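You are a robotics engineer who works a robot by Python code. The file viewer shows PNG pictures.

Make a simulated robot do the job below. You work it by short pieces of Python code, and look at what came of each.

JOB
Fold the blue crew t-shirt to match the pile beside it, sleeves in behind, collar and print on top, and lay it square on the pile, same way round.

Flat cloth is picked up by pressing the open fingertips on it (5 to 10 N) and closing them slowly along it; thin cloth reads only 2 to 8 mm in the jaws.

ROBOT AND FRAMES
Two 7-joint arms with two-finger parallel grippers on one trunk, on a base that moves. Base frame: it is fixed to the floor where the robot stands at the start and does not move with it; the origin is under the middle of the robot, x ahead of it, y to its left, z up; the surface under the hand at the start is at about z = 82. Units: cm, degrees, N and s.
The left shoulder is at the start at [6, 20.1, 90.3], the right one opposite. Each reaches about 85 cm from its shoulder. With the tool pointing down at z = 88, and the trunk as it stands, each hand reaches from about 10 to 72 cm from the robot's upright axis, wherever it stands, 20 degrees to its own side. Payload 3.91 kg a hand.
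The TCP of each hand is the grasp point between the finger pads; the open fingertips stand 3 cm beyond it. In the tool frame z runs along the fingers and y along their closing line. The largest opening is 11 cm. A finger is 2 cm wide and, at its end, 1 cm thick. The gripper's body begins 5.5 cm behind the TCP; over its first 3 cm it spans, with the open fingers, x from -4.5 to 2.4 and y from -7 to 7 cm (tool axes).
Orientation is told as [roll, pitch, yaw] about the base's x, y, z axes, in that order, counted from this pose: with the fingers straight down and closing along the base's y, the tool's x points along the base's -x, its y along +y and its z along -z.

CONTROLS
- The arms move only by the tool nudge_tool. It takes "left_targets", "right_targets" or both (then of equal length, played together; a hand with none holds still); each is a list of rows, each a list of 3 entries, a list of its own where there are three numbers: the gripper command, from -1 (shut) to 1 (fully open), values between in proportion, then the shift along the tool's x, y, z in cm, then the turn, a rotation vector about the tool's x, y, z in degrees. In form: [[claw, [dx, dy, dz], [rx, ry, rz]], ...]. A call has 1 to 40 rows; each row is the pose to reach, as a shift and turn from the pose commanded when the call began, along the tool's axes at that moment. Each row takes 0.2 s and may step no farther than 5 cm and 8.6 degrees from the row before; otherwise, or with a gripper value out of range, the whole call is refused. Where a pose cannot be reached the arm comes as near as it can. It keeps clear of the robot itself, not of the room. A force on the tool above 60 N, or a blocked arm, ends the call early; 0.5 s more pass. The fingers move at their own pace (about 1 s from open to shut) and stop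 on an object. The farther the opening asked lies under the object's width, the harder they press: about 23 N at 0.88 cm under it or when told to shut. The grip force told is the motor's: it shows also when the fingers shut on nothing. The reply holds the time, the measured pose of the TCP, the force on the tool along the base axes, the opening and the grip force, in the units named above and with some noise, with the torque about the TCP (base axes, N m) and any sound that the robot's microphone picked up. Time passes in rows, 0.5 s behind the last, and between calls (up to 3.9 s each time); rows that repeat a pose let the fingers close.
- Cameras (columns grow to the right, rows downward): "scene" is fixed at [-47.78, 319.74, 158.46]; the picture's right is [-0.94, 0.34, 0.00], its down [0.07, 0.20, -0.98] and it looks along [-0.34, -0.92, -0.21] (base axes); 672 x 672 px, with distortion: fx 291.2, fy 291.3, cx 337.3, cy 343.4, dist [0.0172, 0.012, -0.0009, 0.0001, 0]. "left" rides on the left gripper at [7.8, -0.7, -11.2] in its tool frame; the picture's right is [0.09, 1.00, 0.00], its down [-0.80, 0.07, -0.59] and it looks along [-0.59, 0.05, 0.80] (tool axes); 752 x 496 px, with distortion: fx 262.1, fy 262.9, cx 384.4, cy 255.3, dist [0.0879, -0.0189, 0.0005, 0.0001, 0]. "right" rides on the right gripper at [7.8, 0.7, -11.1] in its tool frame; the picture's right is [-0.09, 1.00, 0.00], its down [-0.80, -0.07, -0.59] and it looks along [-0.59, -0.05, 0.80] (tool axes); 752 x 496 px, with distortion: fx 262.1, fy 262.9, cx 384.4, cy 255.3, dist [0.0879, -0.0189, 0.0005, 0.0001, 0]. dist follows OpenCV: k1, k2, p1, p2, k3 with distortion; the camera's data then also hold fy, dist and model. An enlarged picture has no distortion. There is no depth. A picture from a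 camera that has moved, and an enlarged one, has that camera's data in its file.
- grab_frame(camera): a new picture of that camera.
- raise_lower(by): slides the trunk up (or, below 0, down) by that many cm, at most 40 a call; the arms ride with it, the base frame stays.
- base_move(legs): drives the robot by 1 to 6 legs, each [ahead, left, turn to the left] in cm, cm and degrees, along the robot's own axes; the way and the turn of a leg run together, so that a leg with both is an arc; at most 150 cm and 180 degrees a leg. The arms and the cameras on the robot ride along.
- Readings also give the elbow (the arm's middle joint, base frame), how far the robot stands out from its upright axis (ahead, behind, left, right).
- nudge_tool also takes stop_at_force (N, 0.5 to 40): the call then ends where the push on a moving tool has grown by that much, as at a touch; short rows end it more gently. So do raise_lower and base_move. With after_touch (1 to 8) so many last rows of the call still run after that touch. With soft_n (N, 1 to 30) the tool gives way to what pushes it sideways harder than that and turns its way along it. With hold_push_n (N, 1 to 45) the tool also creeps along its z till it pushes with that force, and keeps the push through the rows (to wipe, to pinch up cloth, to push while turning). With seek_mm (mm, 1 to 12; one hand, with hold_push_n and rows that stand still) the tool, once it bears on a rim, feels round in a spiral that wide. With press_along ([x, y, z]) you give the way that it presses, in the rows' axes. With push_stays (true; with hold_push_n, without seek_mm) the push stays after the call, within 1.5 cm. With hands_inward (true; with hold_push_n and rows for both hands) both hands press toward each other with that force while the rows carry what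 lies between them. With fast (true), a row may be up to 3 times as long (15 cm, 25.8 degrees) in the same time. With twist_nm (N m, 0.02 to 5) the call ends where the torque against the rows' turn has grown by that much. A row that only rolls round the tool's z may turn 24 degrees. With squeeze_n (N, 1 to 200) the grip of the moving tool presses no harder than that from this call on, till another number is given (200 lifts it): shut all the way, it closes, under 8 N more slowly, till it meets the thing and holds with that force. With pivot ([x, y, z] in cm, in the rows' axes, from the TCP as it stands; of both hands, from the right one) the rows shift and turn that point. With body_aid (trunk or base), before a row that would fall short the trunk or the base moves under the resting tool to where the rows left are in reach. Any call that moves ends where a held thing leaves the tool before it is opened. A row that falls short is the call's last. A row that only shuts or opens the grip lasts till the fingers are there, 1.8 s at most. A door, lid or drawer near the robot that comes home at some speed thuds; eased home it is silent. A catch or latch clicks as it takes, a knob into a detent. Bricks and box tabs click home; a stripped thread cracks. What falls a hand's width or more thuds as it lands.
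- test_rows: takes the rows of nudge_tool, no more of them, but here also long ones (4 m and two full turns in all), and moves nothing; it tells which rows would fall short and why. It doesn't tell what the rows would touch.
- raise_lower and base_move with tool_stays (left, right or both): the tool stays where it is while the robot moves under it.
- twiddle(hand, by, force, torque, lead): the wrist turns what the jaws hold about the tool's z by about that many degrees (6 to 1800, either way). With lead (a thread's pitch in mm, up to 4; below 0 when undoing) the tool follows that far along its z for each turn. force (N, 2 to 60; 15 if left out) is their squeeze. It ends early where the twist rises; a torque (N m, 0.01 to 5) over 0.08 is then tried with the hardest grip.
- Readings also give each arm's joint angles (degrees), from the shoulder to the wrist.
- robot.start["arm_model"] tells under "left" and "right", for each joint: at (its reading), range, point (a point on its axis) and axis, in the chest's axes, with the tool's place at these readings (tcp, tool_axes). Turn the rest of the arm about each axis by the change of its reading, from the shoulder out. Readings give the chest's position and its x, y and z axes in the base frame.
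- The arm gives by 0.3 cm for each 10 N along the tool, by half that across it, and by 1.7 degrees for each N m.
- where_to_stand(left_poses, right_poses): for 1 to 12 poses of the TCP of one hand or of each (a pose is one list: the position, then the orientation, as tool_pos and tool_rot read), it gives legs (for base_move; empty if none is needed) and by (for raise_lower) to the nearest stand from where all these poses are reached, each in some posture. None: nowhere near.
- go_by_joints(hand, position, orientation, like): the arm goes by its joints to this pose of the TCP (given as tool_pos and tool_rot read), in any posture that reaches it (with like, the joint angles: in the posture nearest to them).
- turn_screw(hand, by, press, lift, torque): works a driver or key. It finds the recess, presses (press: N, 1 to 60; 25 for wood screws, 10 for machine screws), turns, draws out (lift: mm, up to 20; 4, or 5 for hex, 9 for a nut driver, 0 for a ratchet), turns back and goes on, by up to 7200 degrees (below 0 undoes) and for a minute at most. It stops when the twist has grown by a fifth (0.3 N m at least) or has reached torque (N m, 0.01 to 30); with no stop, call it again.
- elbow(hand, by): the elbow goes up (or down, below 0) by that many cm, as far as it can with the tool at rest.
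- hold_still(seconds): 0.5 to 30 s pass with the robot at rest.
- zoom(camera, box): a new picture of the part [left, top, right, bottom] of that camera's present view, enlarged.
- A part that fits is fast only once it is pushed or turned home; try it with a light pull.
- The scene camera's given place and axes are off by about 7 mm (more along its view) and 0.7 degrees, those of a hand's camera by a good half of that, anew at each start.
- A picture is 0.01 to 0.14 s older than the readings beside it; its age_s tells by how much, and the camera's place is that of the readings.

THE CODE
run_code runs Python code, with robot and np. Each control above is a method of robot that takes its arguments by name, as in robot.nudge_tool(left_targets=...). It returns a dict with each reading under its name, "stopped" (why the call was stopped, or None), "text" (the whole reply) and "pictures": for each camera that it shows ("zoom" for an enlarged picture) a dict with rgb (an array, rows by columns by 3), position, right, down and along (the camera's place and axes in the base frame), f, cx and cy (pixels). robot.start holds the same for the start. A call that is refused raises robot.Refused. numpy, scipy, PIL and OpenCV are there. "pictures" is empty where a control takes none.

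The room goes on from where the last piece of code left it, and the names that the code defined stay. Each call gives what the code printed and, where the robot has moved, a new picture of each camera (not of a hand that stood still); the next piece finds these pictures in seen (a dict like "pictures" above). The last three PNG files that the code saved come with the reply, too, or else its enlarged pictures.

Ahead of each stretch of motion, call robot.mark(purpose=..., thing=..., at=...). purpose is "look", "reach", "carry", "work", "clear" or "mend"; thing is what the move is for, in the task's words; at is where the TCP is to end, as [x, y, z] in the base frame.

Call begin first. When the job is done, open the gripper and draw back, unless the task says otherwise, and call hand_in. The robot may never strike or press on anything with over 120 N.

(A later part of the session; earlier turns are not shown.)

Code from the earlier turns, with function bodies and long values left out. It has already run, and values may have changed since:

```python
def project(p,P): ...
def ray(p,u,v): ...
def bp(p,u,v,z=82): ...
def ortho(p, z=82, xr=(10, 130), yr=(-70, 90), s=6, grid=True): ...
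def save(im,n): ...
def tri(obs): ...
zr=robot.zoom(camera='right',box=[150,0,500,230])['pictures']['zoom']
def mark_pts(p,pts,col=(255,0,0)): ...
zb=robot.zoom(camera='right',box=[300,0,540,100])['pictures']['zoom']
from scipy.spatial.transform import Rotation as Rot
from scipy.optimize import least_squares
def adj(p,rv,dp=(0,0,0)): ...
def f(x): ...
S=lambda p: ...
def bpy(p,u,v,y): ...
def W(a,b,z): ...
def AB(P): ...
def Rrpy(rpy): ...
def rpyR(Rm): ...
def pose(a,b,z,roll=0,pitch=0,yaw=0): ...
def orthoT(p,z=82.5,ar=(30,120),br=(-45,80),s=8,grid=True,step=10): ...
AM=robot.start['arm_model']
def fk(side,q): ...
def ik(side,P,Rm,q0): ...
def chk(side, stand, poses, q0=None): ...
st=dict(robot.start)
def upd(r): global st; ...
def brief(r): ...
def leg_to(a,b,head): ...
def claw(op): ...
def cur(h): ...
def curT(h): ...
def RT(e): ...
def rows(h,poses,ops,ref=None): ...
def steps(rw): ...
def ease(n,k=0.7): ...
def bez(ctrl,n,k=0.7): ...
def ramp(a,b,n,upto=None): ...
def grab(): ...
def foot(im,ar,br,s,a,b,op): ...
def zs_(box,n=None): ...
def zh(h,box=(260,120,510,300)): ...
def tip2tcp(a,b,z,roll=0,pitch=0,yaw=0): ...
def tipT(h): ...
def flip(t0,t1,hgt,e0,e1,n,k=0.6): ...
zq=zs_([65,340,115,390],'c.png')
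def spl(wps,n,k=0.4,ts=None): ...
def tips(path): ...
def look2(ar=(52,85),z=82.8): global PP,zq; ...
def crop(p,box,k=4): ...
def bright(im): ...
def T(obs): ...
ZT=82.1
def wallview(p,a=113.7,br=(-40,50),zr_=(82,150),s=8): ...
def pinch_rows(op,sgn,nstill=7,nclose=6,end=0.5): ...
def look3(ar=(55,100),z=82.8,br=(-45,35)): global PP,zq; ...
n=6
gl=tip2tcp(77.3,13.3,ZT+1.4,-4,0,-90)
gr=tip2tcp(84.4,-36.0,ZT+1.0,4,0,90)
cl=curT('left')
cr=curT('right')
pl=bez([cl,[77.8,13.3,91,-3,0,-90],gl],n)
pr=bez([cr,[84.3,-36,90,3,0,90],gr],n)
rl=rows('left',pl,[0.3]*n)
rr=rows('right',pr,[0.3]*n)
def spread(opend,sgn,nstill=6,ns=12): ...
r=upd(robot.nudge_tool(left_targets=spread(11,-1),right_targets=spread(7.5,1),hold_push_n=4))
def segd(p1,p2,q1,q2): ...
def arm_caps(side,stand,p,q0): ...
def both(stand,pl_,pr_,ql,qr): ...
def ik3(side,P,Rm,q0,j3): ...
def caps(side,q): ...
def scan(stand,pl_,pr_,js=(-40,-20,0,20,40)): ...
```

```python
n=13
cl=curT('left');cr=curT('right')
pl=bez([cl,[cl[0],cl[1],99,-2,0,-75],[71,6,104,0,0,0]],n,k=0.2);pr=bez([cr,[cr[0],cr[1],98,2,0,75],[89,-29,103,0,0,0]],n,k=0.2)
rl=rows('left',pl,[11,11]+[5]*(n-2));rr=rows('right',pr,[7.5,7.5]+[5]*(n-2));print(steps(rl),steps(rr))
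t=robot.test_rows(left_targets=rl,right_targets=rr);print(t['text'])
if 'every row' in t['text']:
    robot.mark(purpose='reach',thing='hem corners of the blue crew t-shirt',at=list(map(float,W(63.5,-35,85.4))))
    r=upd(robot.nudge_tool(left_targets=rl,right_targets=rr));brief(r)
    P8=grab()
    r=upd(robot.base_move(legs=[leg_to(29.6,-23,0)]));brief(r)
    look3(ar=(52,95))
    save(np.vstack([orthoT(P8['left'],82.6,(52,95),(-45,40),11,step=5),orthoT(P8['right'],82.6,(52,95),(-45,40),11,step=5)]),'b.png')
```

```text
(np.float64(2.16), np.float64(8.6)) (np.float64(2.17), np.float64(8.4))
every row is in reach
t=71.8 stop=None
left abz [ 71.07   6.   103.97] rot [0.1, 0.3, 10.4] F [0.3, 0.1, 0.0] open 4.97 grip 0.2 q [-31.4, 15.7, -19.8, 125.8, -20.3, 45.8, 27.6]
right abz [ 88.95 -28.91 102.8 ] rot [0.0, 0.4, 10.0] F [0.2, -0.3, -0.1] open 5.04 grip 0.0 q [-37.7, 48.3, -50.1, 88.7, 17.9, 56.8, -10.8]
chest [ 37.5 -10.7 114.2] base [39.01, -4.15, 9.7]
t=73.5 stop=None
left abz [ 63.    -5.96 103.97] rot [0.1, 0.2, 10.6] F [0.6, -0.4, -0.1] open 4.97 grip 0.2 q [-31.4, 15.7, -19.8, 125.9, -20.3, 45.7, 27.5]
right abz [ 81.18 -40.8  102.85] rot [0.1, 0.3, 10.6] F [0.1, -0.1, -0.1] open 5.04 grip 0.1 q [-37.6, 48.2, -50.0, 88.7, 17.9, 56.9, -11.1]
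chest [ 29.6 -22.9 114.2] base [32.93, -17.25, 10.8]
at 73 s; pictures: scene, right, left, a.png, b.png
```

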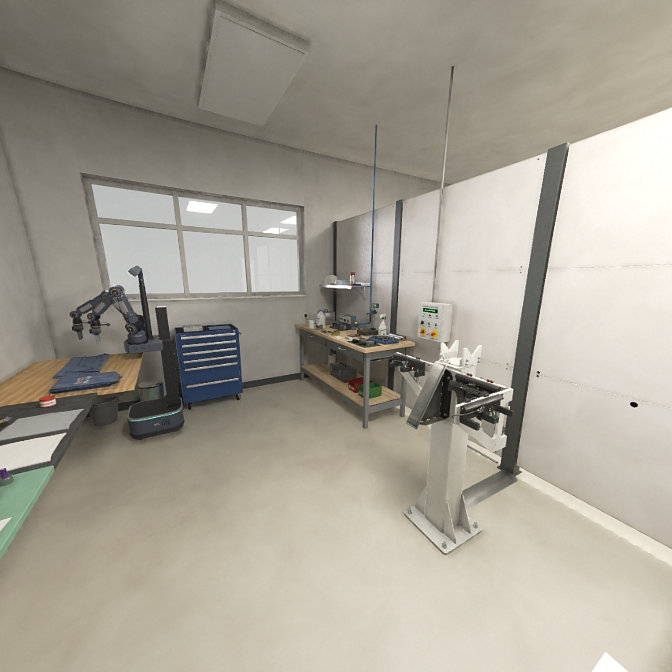

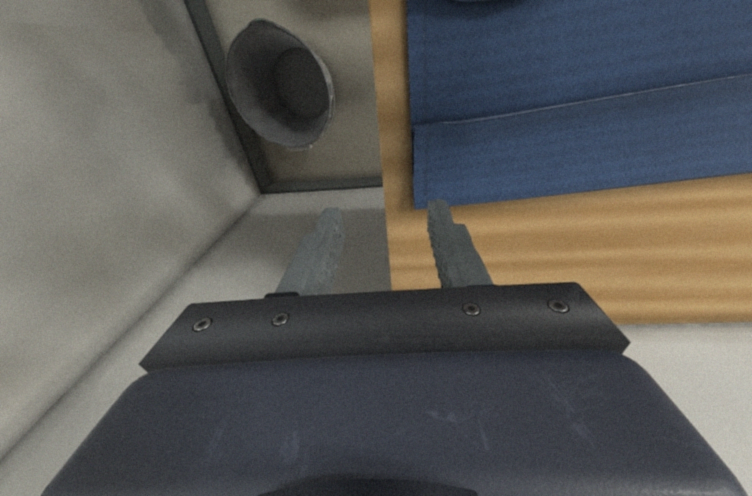

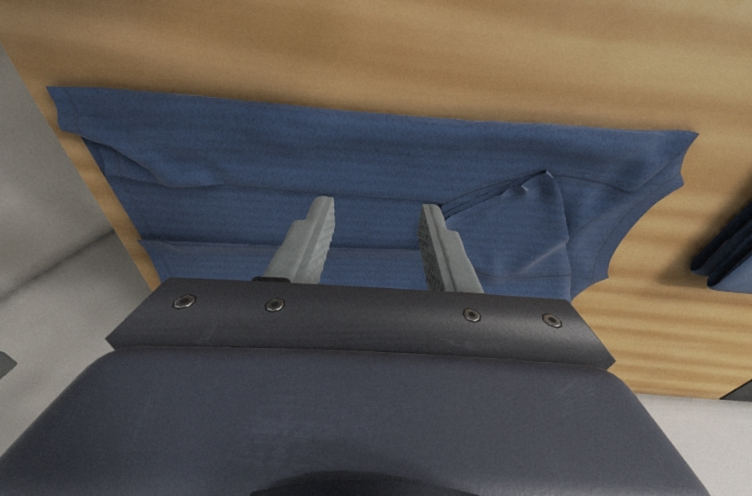

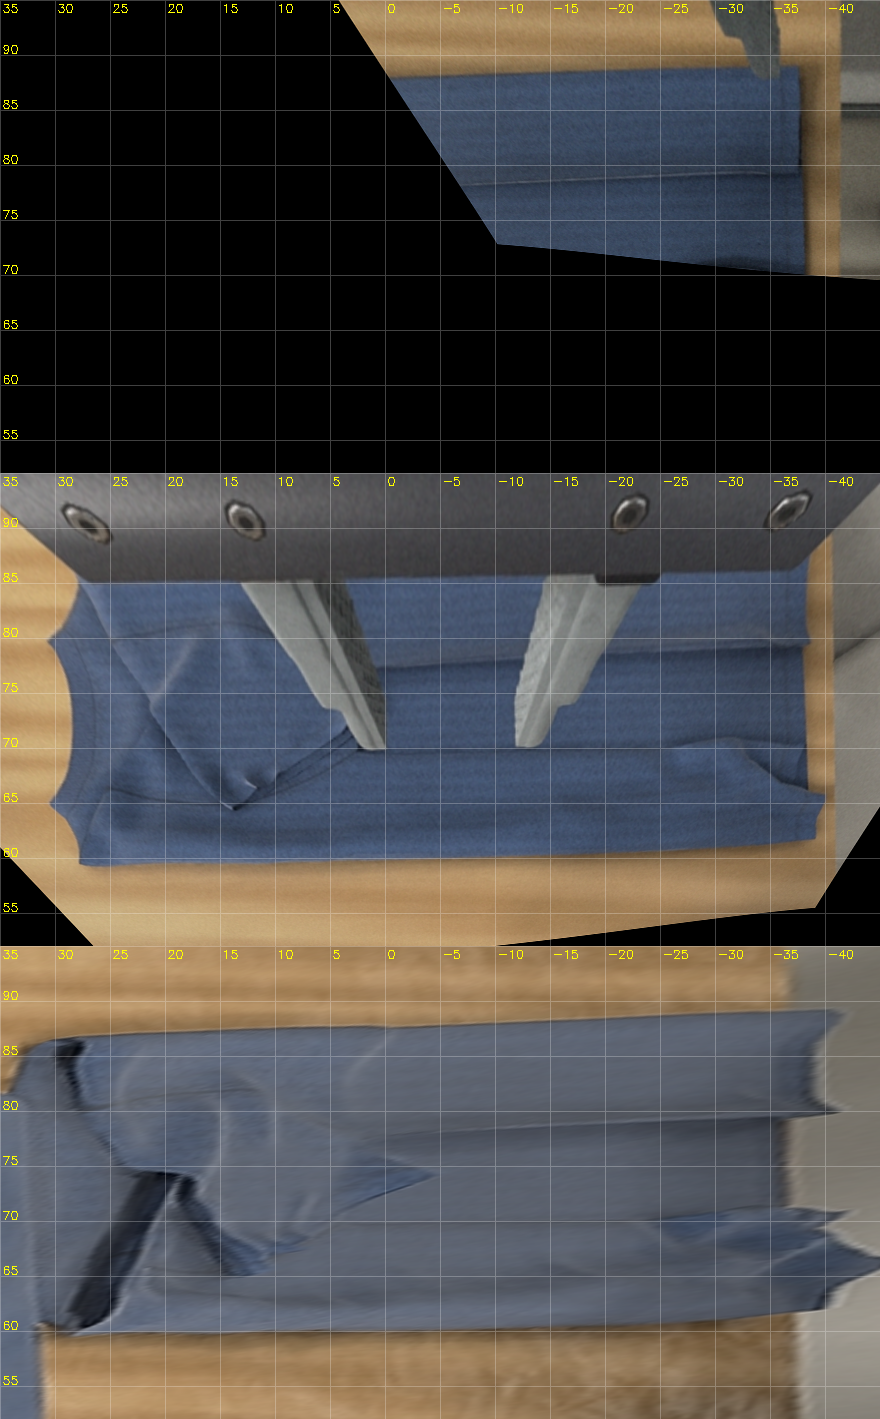

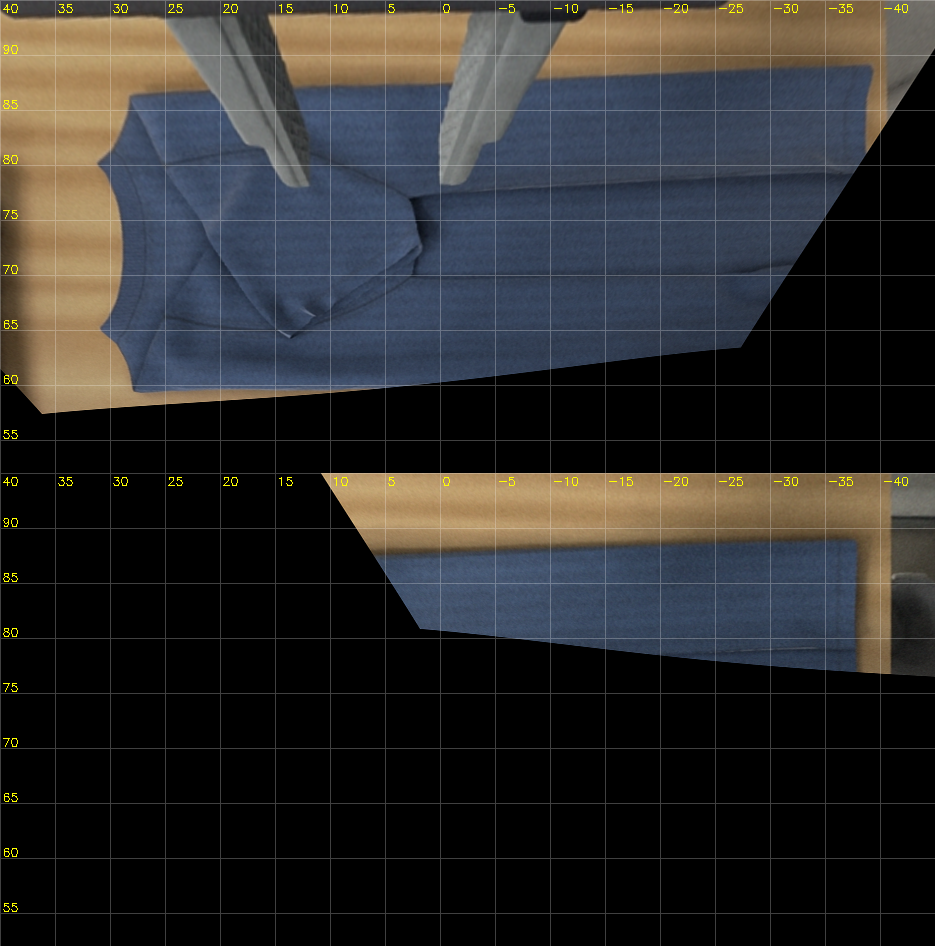

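```python
n=11
gl=[64.2,-34.0,86.4,0,0,2];gr=[86.3,-33.8,86.2,0,0,2]
pl=bez([curT('left'),[63.5,-33,103,0,0,1],gl],n);pr=bez([curT('right'),[86.3,-34,97,0,0,2],gr],n)
rl=rows('left',pl,[5]*n);rr=rows('right',pr,[5]*n);print(steps(rl),steps(rr))
t=robot.test_rows(left_targets=rl,right_targets=rr);print(t['text'])
print(AB(st['right_elbow']),AB(st['left_elbow']))
H=Rot.from_euler('z',0.6,degrees=True).as_matrix();o=np.array([29.6,-22.9,114.2])
for j in (0,15,30):
    q,e=ik3('right',H.T@(np.array([86.3,-33.8,92])-o),H.T@Rrpy([0,0,2]),[0,60,0,90,0,40,0],j);print(q.round(0),e)
```

```text
(np.float64(4.49), np.float64(0.2)) (np.float64(2.39), np.float64(0.2))
every row is in reach
[ 55.47730436 -36.08169482 140.6       ] [ 43.06517383   4.09400823 146.4       ]
[ -8.  59.   0.  75. -26.  51.  24.] 3.155255738588163e-14
[  0.  60.  15.  75. -41.  56.  33.] 4.854706861673693e-13
[  9.  63.  30.  75. -55.  62.  40.] 4.341223331659563e-12
at 73 s; pictures: scene
```

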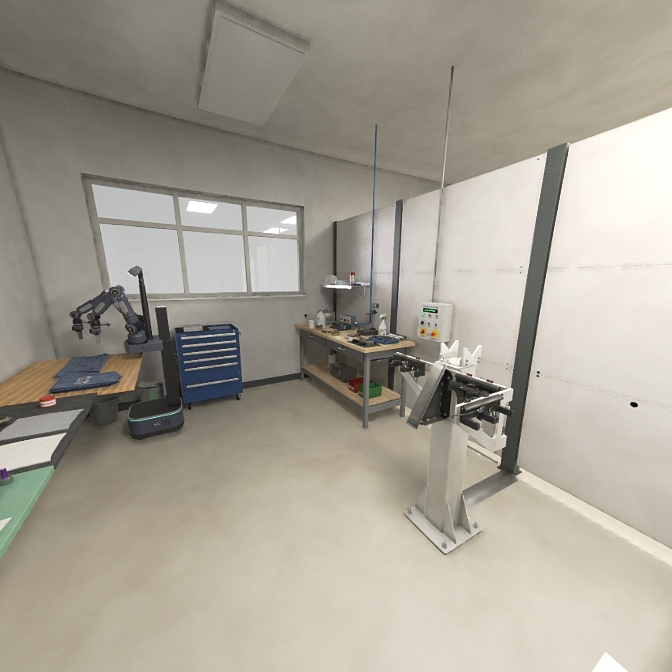

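```python
robot.mark(purpose='reach',thing='hem corners of the blue crew t-shirt',at=list(map(float,W(86.3,-33.8,85.4))))
r=upd(robot.go_by_joints(hand='right',position=list(map(float,W(86.3,-33.8,94))),orientation=[0,0,12],like=[2,58,18,74,-43,60,34]));brief(r)
n=11
pl=bez([curT('left'),[63.5,-33,103,0,0,1],gl],n);pr=bez([curT('right'),gr],n)
rl=rows('left',pl,[5]*n);rr=rows('right',pr,[5]*n);print(steps(rl),steps(rr))
t=robot.test_rows(left_targets=rl,right_targets=rr);print(t['text'])
if 'every row' in t['text']:
    r=upd(robot.nudge_tool(left_targets=rl,right_targets=rr));brief(r)
    PP=grab()
    save(np.hstack([orthoT(PP['left'],82.6,(54,74),(-44,-22),22,step=2),orthoT(PP['right'],82.6,(76,96),(-44,-22),22,step=2)]),'a.png')
    zs_([40,290,152,402],'c.png')
```

```text
t=76.0 stop=None
left abz [ 63.05  -5.93 103.96] rot [0.1, 0.2, 10.6] F [0.2, -0.2, 0.0] open 4.97 grip 0.0 q [-31.4, 15.7, -19.8, 125.9, -20.4, 45.5, 27.5]
right abz [ 86.35 -33.8   93.96] rot [-0.2, -0.1, 11.9] F [0.1, -0.1, -0.2] open 5.04 grip 0.1 q [0.4, 58.2, 16.9, 75.7, -41.5, 58.4, 33.4]
chest [ 29.7 -22.8 114.2] base [32.94, -17.24, 10.8]
(np.float64(4.5), np.float64(0.2)) (np.float64(0.95), np.float64(0.0))
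every row is in reach
t=79.1 stop=None
left abz [ 64.25 -34.05  86.43] rot [0.2, 0.1, 12.1] F [0.3, 0.0, 0.4] open 4.97 grip 0.0 q [-50.8, 68.7, -9.2, 96.9, -10.6, 29.8, 58.0]
right abz [ 86.27 -33.86  86.23] rot [0.2, 0.4, 11.9] F [0.0, 0.1, -0.2] open 5.04 grip 0.0 q [1.5, 66.6, 13.6, 74.0, -43.4, 51.1, 34.0]
chest [ 29.7 -22.9 114.2] base [32.94, -17.24, 10.8]
at 79 s; pictures: scene, right, left, a.png, c.png
```

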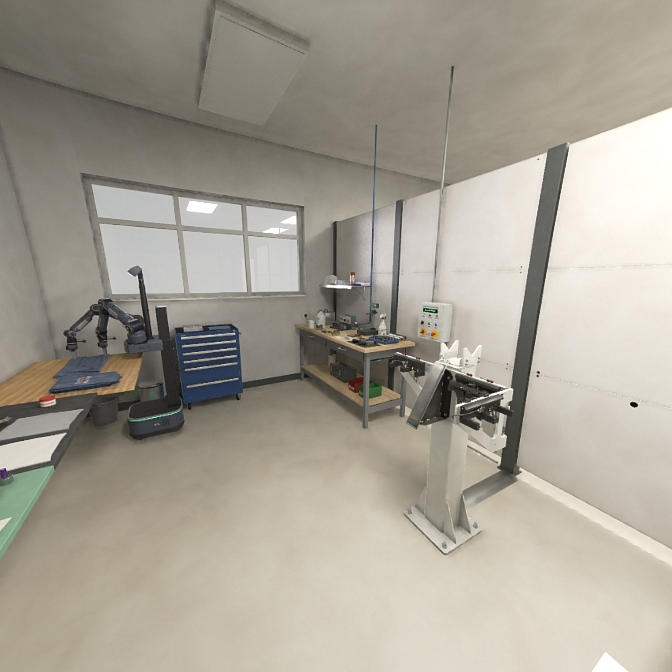

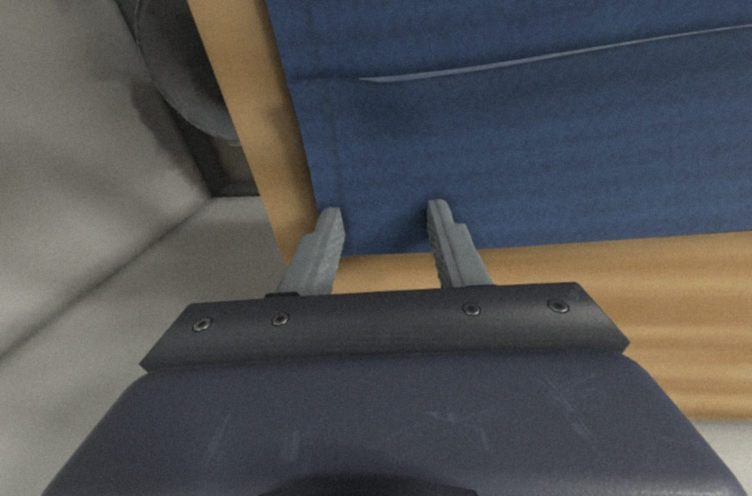

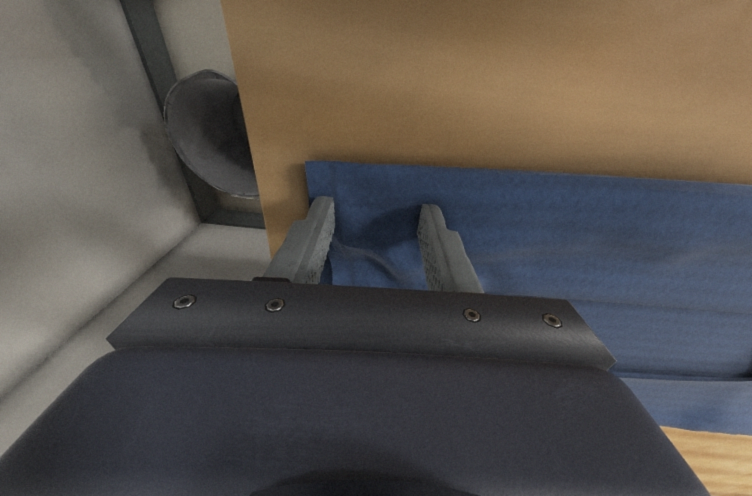

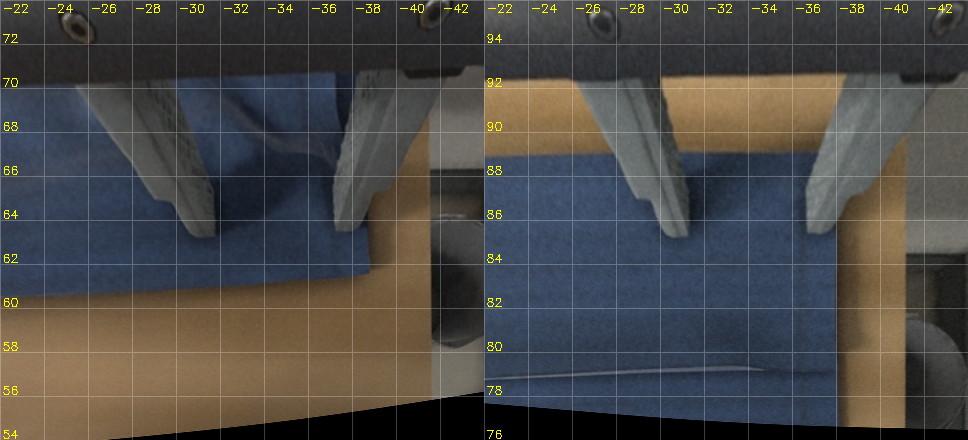

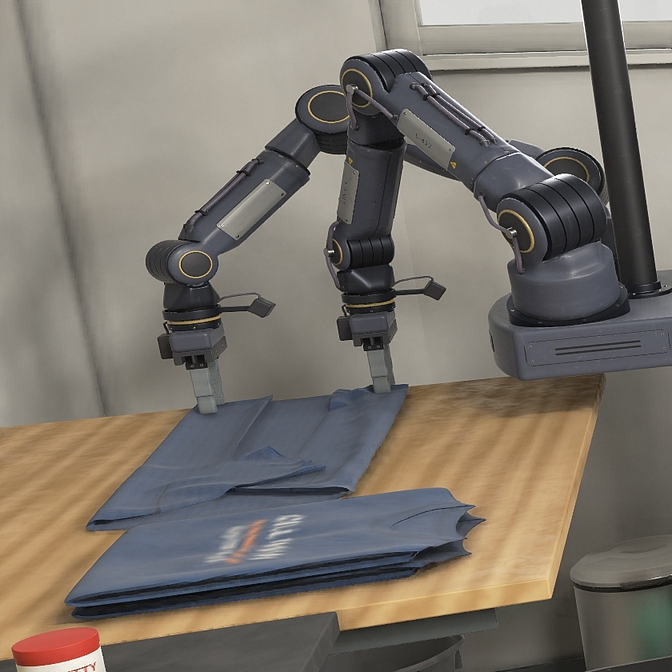

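```python
r=upd(robot.nudge_tool(left_targets=pinch_rows(5,1,8,7,0.9),right_targets=pinch_rows(5,1,8,7,0.9),hold_push_n=8));brief(r)
save(bright(zh('left')['rgb']),'a.png');save(bright(zh('right')['rgb']),'b.png')
```

```text
t=87.9 stop=None
left abz [ 64.22 -32.09  85.47] rot [-0.3, -0.1, 12.0] F [0.7, -2.5, 6.8] open 0.5 grip 14.1 q [-49.1, 68.6, -9.9, 100.1, -11.2, 26.0, 56.6]
right abz [ 86.23 -31.8   85.59] rot [0.0, -0.1, 11.9] F [0.8, -1.5, 7.2] open 0.78 grip 22.4 q [-1.0, 68.5, 12.8, 72.9, -43.4, 50.3, 36.1]
chest [ 29.6 -22.9 114.2] base [32.94, -17.24, 10.8]
at 88 s; pictures: scene, right, left, a.png, b.png
```

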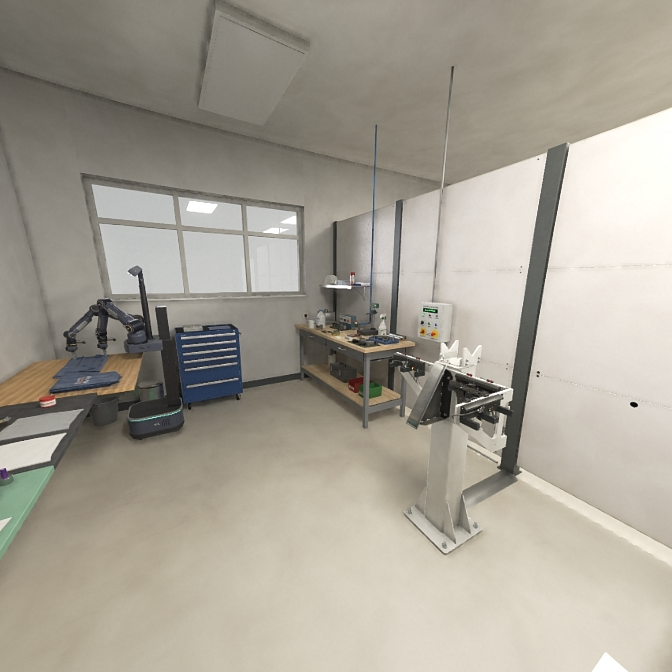

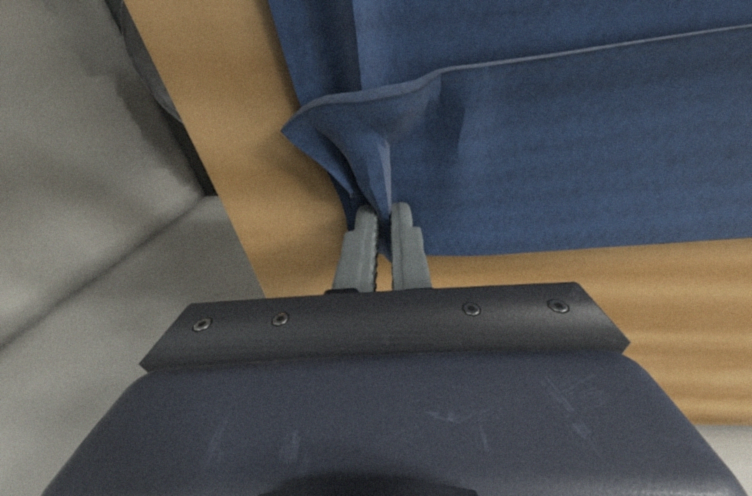

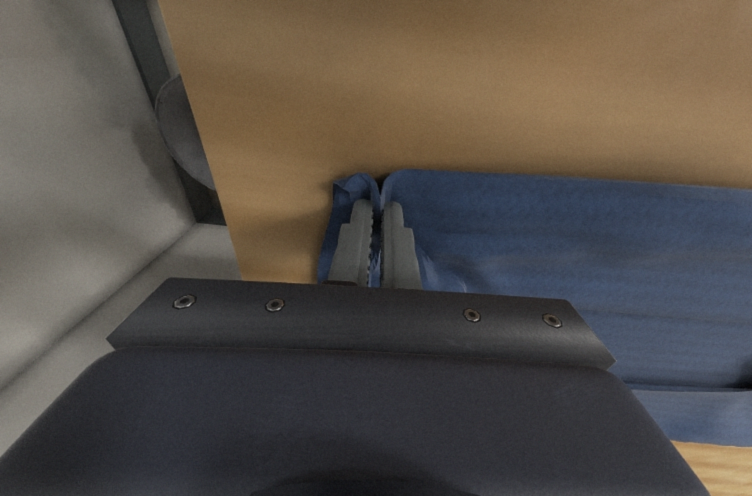

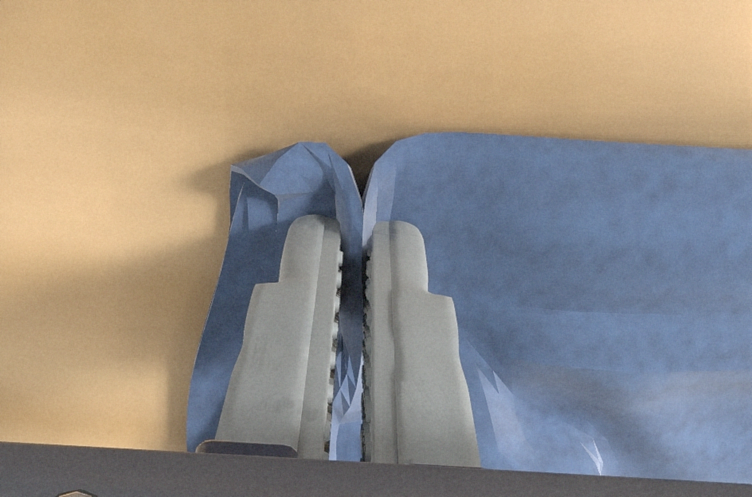

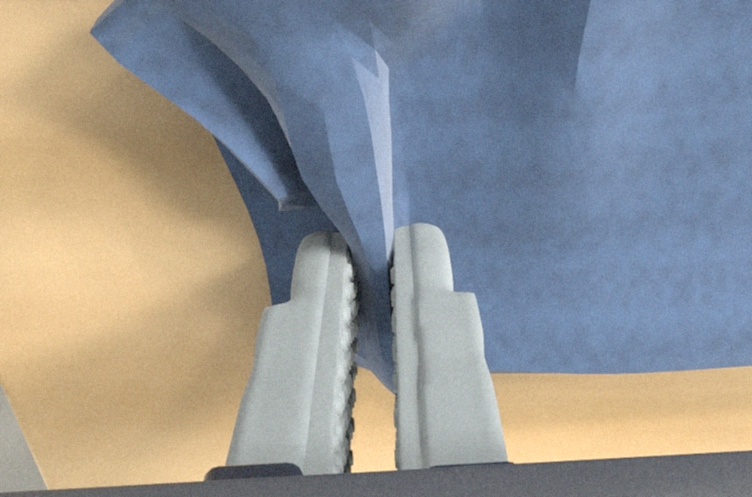

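```python
n=11
tl=tipT('left');tr=tipT('right')
def arc1(t0,e0,db,h,n):
    c=[[*t0,*e0],[t0[0],t0[1]+0.5,t0[2]+0.62*h,0,0,2],[t0[0]-0.035*db,t0[1]+db,t0[2]+h,0,0,2]]
    return tips(bez(c,n,k=0.5))
pl=arc1(tl,curT('left')[3:],11.5,18.5,n);pr=arc1(tr,curT('right')[3:],11.5,18.5,n)
rl=rows('left',pl,[0]*n);rr=rows('right',pr,[0]*n);print(steps(rl),steps(rr))
t=robot.test_rows(left_targets=rl,right_targets=rr);print(t['text'])
if 'every row' in t['text']:
    robot.mark(purpose='work',thing='fold the hem of the blue crew t-shirt up to the shoulders',at=list(map(float,W(62.4,21.5,87.3))))
    r=upd(robot.nudge_tool(left_targets=rl,right_targets=rr));brief(r)
    zs_([50,320,130,400],'c.png')
```

```text
(np.float64(2.58), np.float64(0.0)) (np.float64(2.58), np.float64(0.0))
every row is in reach
t=91.2 stop=None
left abz [ 63.8  -20.48 103.72] rot [0.4, 0.2, 12.0] F [0.6, 0.1, -0.4] open 0.43 grip 22.9 q [-46.4, 31.5, -12.8, 114.9, -13.7, 47.1, 46.8]
right abz [ 85.75 -20.31 103.75] rot [0.1, 0.1, 12.0] F [-0.1, 0.0, -0.2] open 0.78 grip 21.7 q [-16.6, 59.8, 19.1, 62.0, -35.6, 73.7, 40.8]
chest [ 29.7 -22.8 114.2] base [32.94, -17.24, 10.8]
at 91 s; pictures: scene, right, left, c.png
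```

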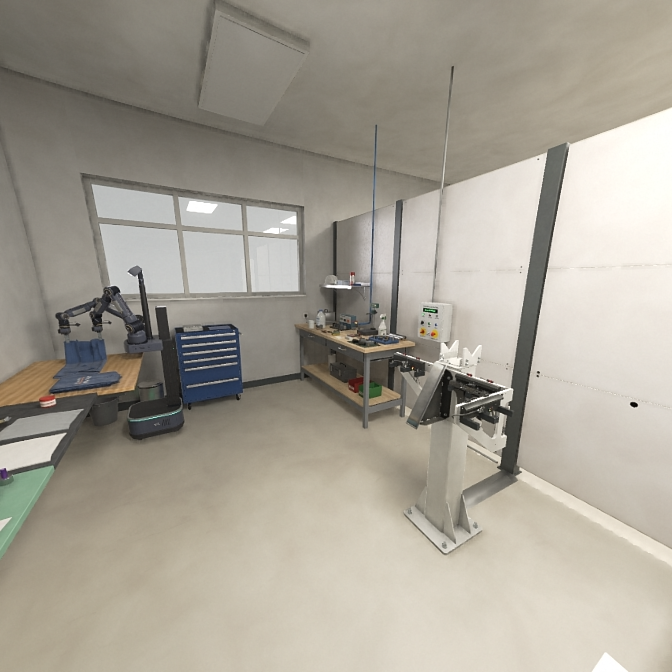

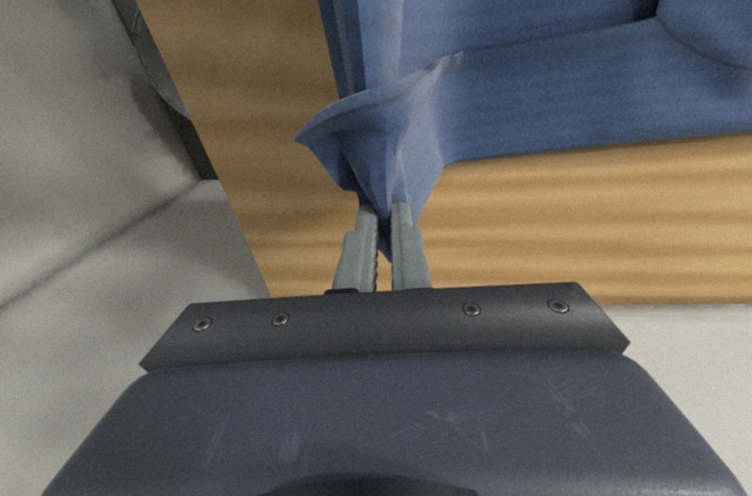

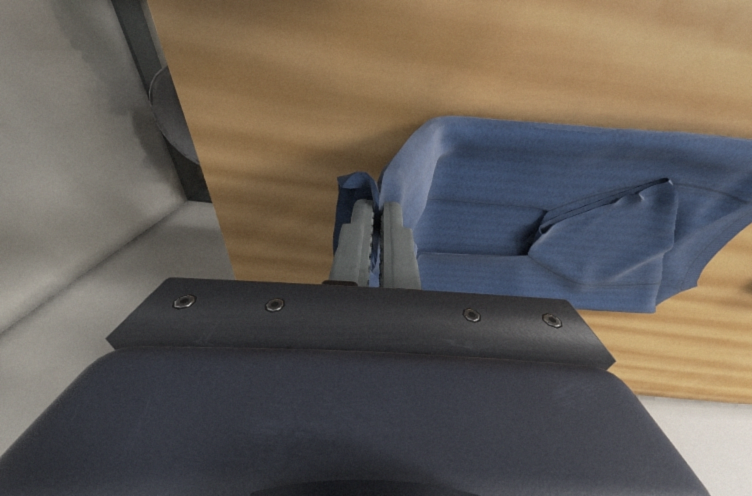

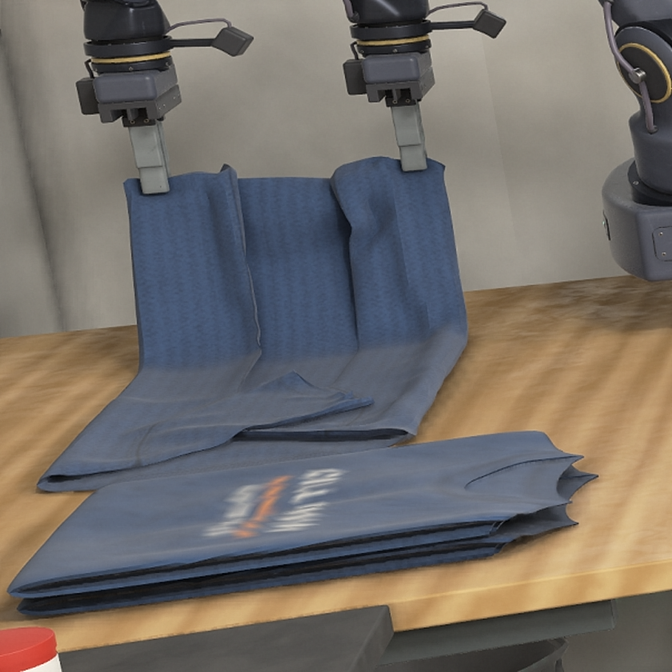

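```python
bx=AB([*st['robot x, y, heading'][:2],0])
r=upd(robot.base_move(legs=[leg_to(bx[0]-1.1,bx[1]+31,0.6)]));brief(r)
n=11
tl=tipT('left');tr=tipT('right');print(tl,tr)
def arc2(t0,e0,a1,b1,z1,n):
    c=[[*t0,*e0],[a1,b1-1.5,t0[2]-0.4*(t0[2]-z1),0,0,2],[a1,b1,z1,0,0,2]]
    return tips(bez(c,n,k=0.6))
pl=arc2(tl,curT('left')[3:],62.4,19.5,ZT+3.2,n);pr=arc2(tr,curT('right')[3:],84.2,20.0,ZT+3.2,n)
rl=rows('left',pl,[0]*n);rr=rows('right',pr,[0]*n);print(steps(rl),steps(rr))
t=robot.test_rows(left_targets=rl,right_targets=rr);print(t['text'])
def look4(ar=(52,95),br=(-15,45),z=82.9,s=12):
    global PP,zq
    PP=grab();zq=zs_([30,325,142,437])
    save(np.vstack([orthoT(PP['right'],z,ar,br,s,step=5),orthoT(PP['left'],z,ar,br,s,step=5)]),'a.png');zs_([50,335,115,400],'c.png')
if 'every row' in t['text']:
    r=upd(robot.nudge_tool(left_targets=rl,right_targets=rr));brief(r)
    look4()
```

```text
t=93.8 stop=None
left abz [ 62.97  10.24 103.71] rot [0.4, 0.2, 11.8] F [0.4, -0.3, -0.6] open 0.43 grip 23.0 q [-46.4, 31.5, -12.8, 114.9, -13.7, 47.0, 46.8]
right abz [ 84.9   10.33 103.76] rot [0.1, 0.1, 11.7] F [-0.1, 0.1, 0.0] open 0.78 grip 21.8 q [-16.6, 59.8, 19.1, 61.9, -35.5, 73.8, 40.8]
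chest [ 28.8   8.  114.2] base [27.06, 12.62, 10.2]
[ 62.95393127  10.26243375 100.71009138] [ 84.89889393  10.33859366 100.76000914]
(np.float64(2.17), np.float64(0.1)) (np.float64(2.21), np.float64(0.1))
every row is in reach
t=97.0 stop=None
left abz [62.42 19.36 88.27] rot [0.1, 0.0, 11.7] F [0.4, 0.3, 0.7] open 0.43 grip 22.5 q [-30.7, 49.6, -19.7, 126.2, -20.9, 12.5, 39.0]
right abz [84.2 20.  88.3] rot [0.1, 0.1, 11.7] F [0.1, 0.0, 0.6] open 0.78 grip 22.2 q [-23.5, 82.8, 14.9, 49.3, -36.9, 63.5, 46.4]
chest [ 28.8   8.  114.2] base [27.06, 12.61, 10.2]
at 97 s; pictures: scene, right, left, a.png, c.png
```

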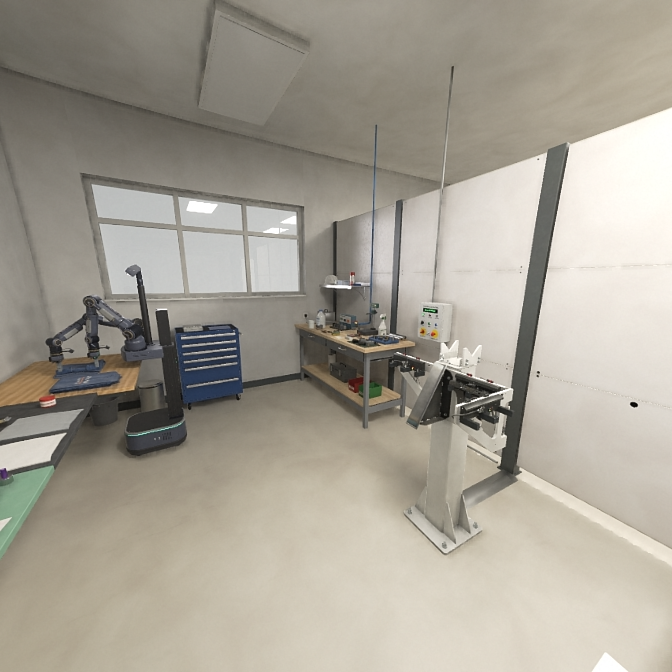

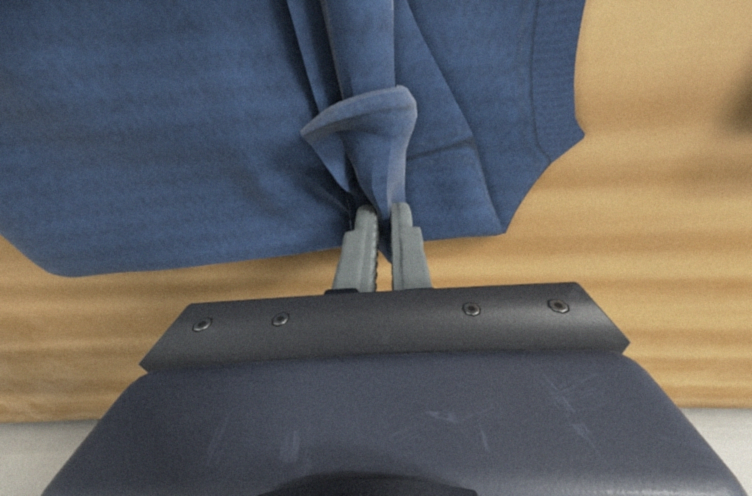

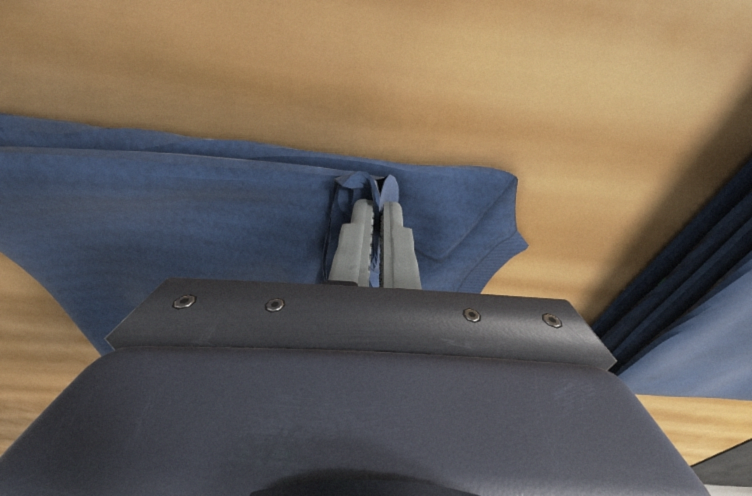

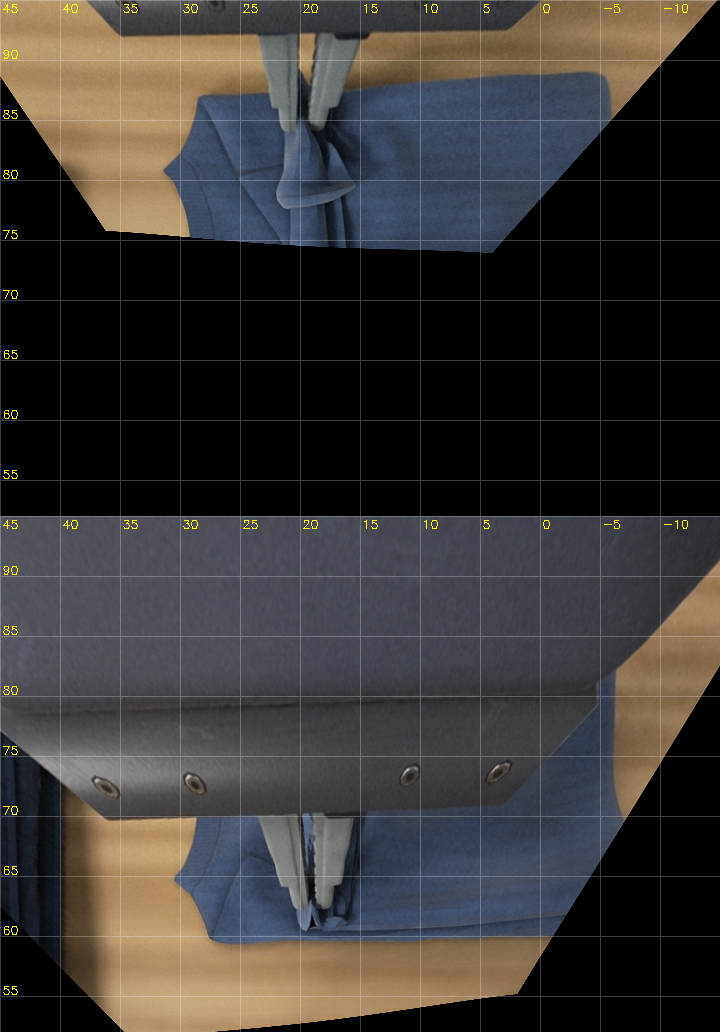

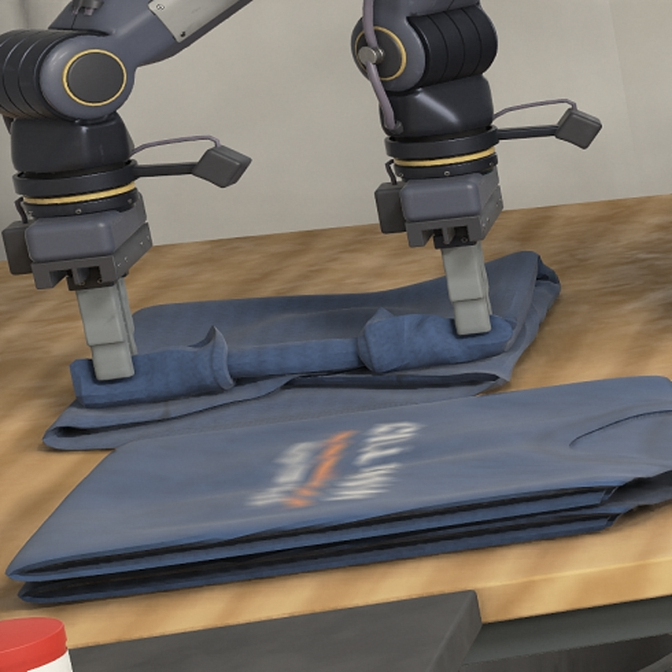

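```python
def rel(a,b):
    return [[a,b+0.5,ZT+2.7,0,0,2],[a,b+1.0,ZT+2.2,0,0,2]]+[[a,b+1.0,ZT+2.2,0,0,2]]*3+[[a,b+2.0,ZT+2.7,0,0,2],[a,b+3.2,ZT+4.0,0,0,2],[a,b+3.2,ZT+6.2,0,0,2],[a,b+1.5,ZT+8,0,0,2],[a,b,ZT+8.6,0,0,2]]
ops=[0,0]+[4.5]*8
wl=rel(62.3,19.4);wr=rel(84.2,20.0)
rl=rows('left',tips(wl),ops);rr=rows('right',tips(wr),ops);print(steps(rl),steps(rr))
robot.mark(purpose='clear',thing='hem of the blue crew t-shirt',at=list(map(float,W(*tips(wl)[-1][:3]))))
r=upd(robot.nudge_tool(left_targets=rl,right_targets=rr));brief(r)
look4()
```

```text
(np.float64(2.48), np.float64(0.3)) (np.float64(2.48), np.float64(0.3))
t=100.3 stop=None
left abz [62.27 19.4  93.71] rot [0.1, 0.1, 12.2] F [0.8, 0.3, 0.7] open 4.44 grip 0.2 q [-33.0, 38.3, -18.7, 127.4, -20.0, 23.2, 38.5]
right abz [84.16 20.02 93.7 ] rot [-0.1, -0.2, 12.2] F [0.1, 0.2, 0.3] open 4.48 grip 0.0 q [-24.4, 77.4, 17.1, 50.6, -37.3, 68.4, 46.6]
chest [ 28.8   8.  114.2] base [27.06, 12.61, 10.2]
at 100 s; pictures: scene, right, left, a.png, c.png
```

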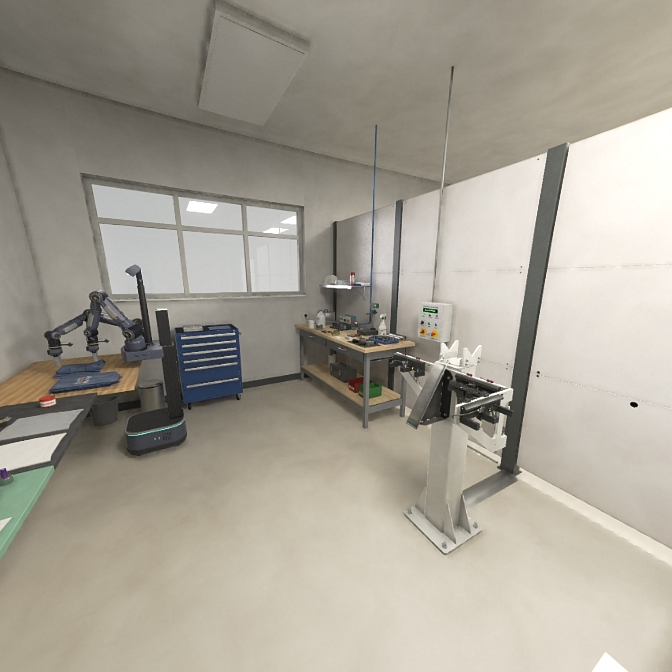

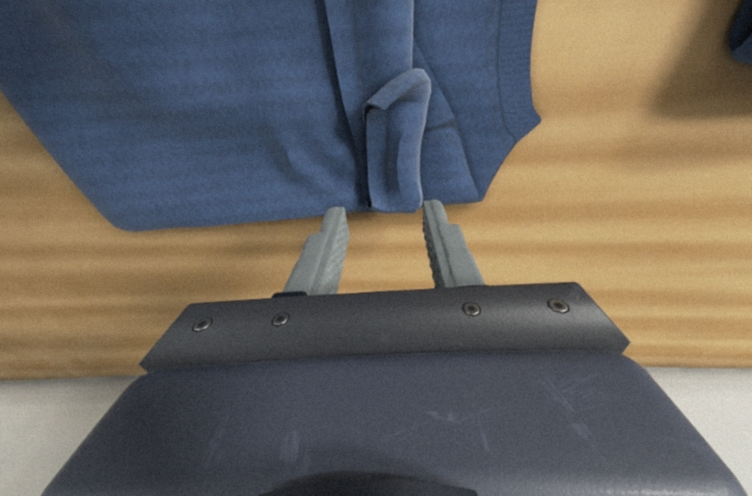

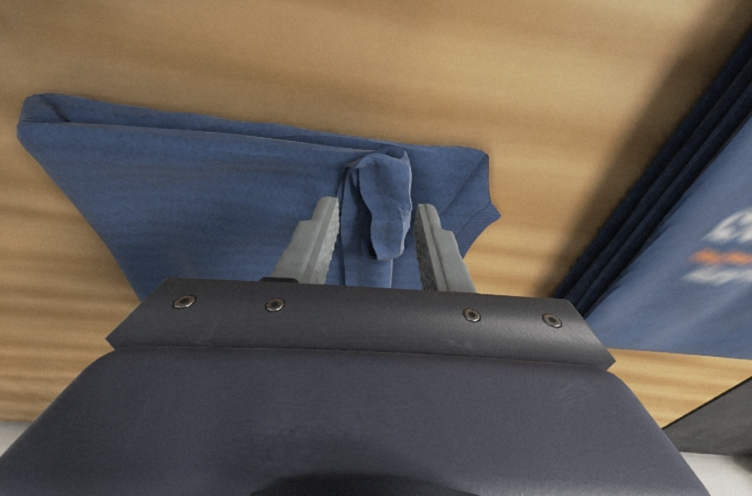

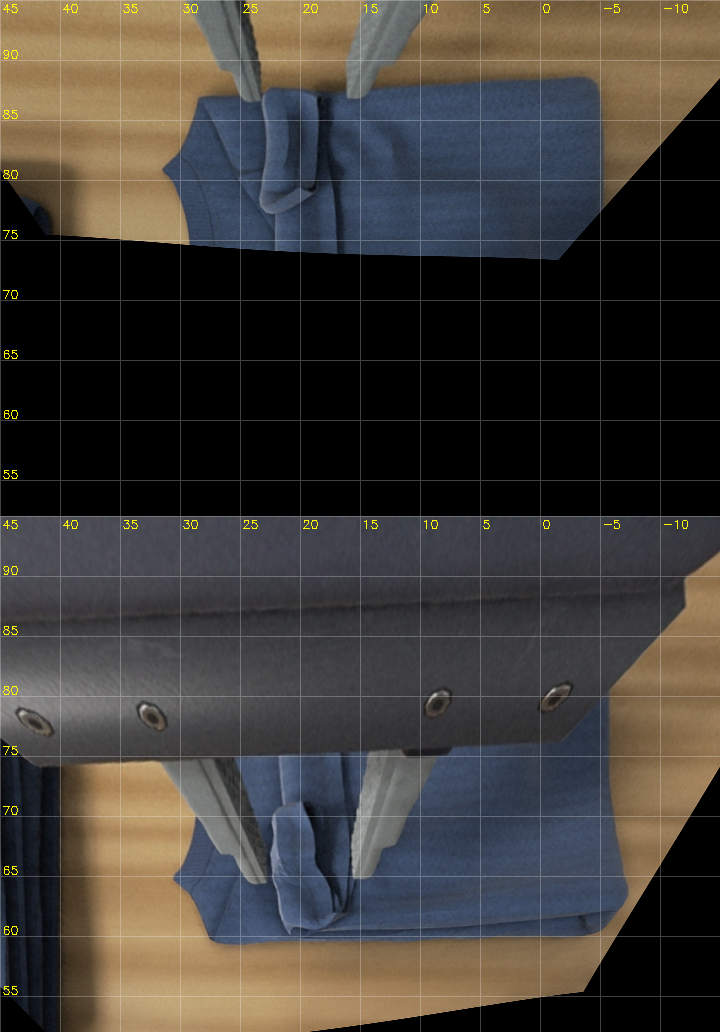

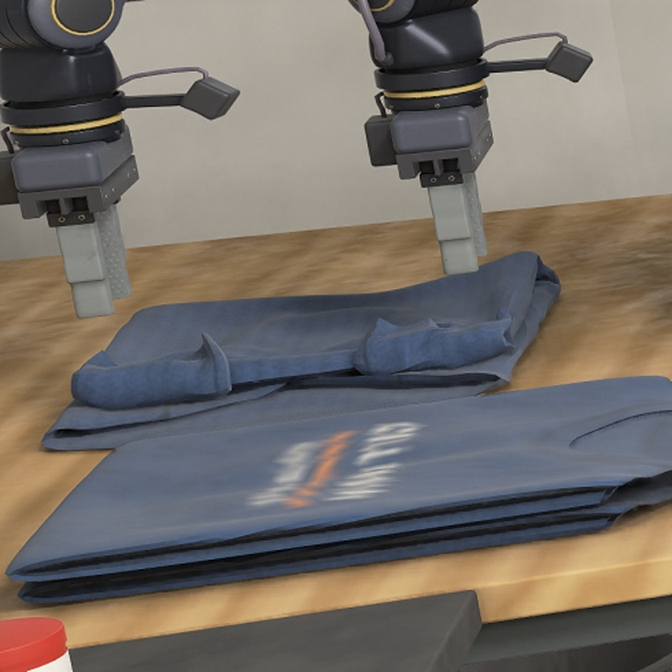

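```python
n=7
gl=tip2tcp(63.8,14.3,ZT+2.0,4,0,2);gr=tip2tcp(83.2,15.3,ZT+2.0,4,0,2)
cl=curT('left');cr=curT('right')
pl=bez([cl,[63.8,13.8,93,3,0,2],gl],n);pr=bez([cr,[83.2,14.8,93,3,0,2],gr],n)
rl=rows('left',pl,[0.3]*n);rr=rows('right',pr,[0.3]*n);print(steps(rl),steps(rr))
t=robot.test_rows(left_targets=rl,right_targets=rr);print(t['text'])
if 'every row' in t['text']:
    robot.mark(purpose='work',thing='smooth the hem of the blue crew t-shirt flat',at=list(map(float,W(63.8,19.6,86.3))))
    r=upd(robot.nudge_tool(left_targets=rl,right_targets=rr));brief(r)
    r=upd(robot.nudge_tool(left_targets=spread(11,1,7),right_targets=spread(11,1,7),hold_push_n=4));brief(r)
    look4()
```

```text
(np.float64(1.83), np.float64(0.9)) (np.float64(1.76), np.float64(0.9))
every row is in reach
t=103.0 stop=None
left abz [63.78 14.1  87.09] rot [3.7, -0.3, 12.2] F [0.4, -0.4, -0.1] open 0.29 grip 0.1 q [-39.5, 57.0, -18.9, 118.3, -17.5, 18.0, 46.6]
right abz [83.29 15.09 87.13] rot [4.3, 0.1, 12.2] F [0.1, 0.2, 0.2] open 0.27 grip 0.1 q [-16.0, 76.2, 15.6, 63.6, -38.1, 53.6, 45.2]
chest [ 28.9   8.  114.2] base [27.06, 12.61, 10.2]
t=107.8 stop=None
left abz [63.66 19.45 86.42] rot [3.6, 0.1, 12.0] F [0.6, -1.5, 2.3] open 11.0 grip 0.1 q [-32.5, 54.9, -21.5, 122.2, -21.0, 13.7, 41.1]
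right abz [82.99 20.52 86.53] rot [3.4, 0.2, 12.2] F [0.8, -1.0, 2.8] open 11.0 grip 0.0 q [-22.2, 82.7, 15.5, 53.7, -36.6, 57.8, 47.0]
chest [ 28.8   8.  114.2] base [27.06, 12.61, 10.2]
at 108 s; pictures: scene, right, left, a.png, c.png
```

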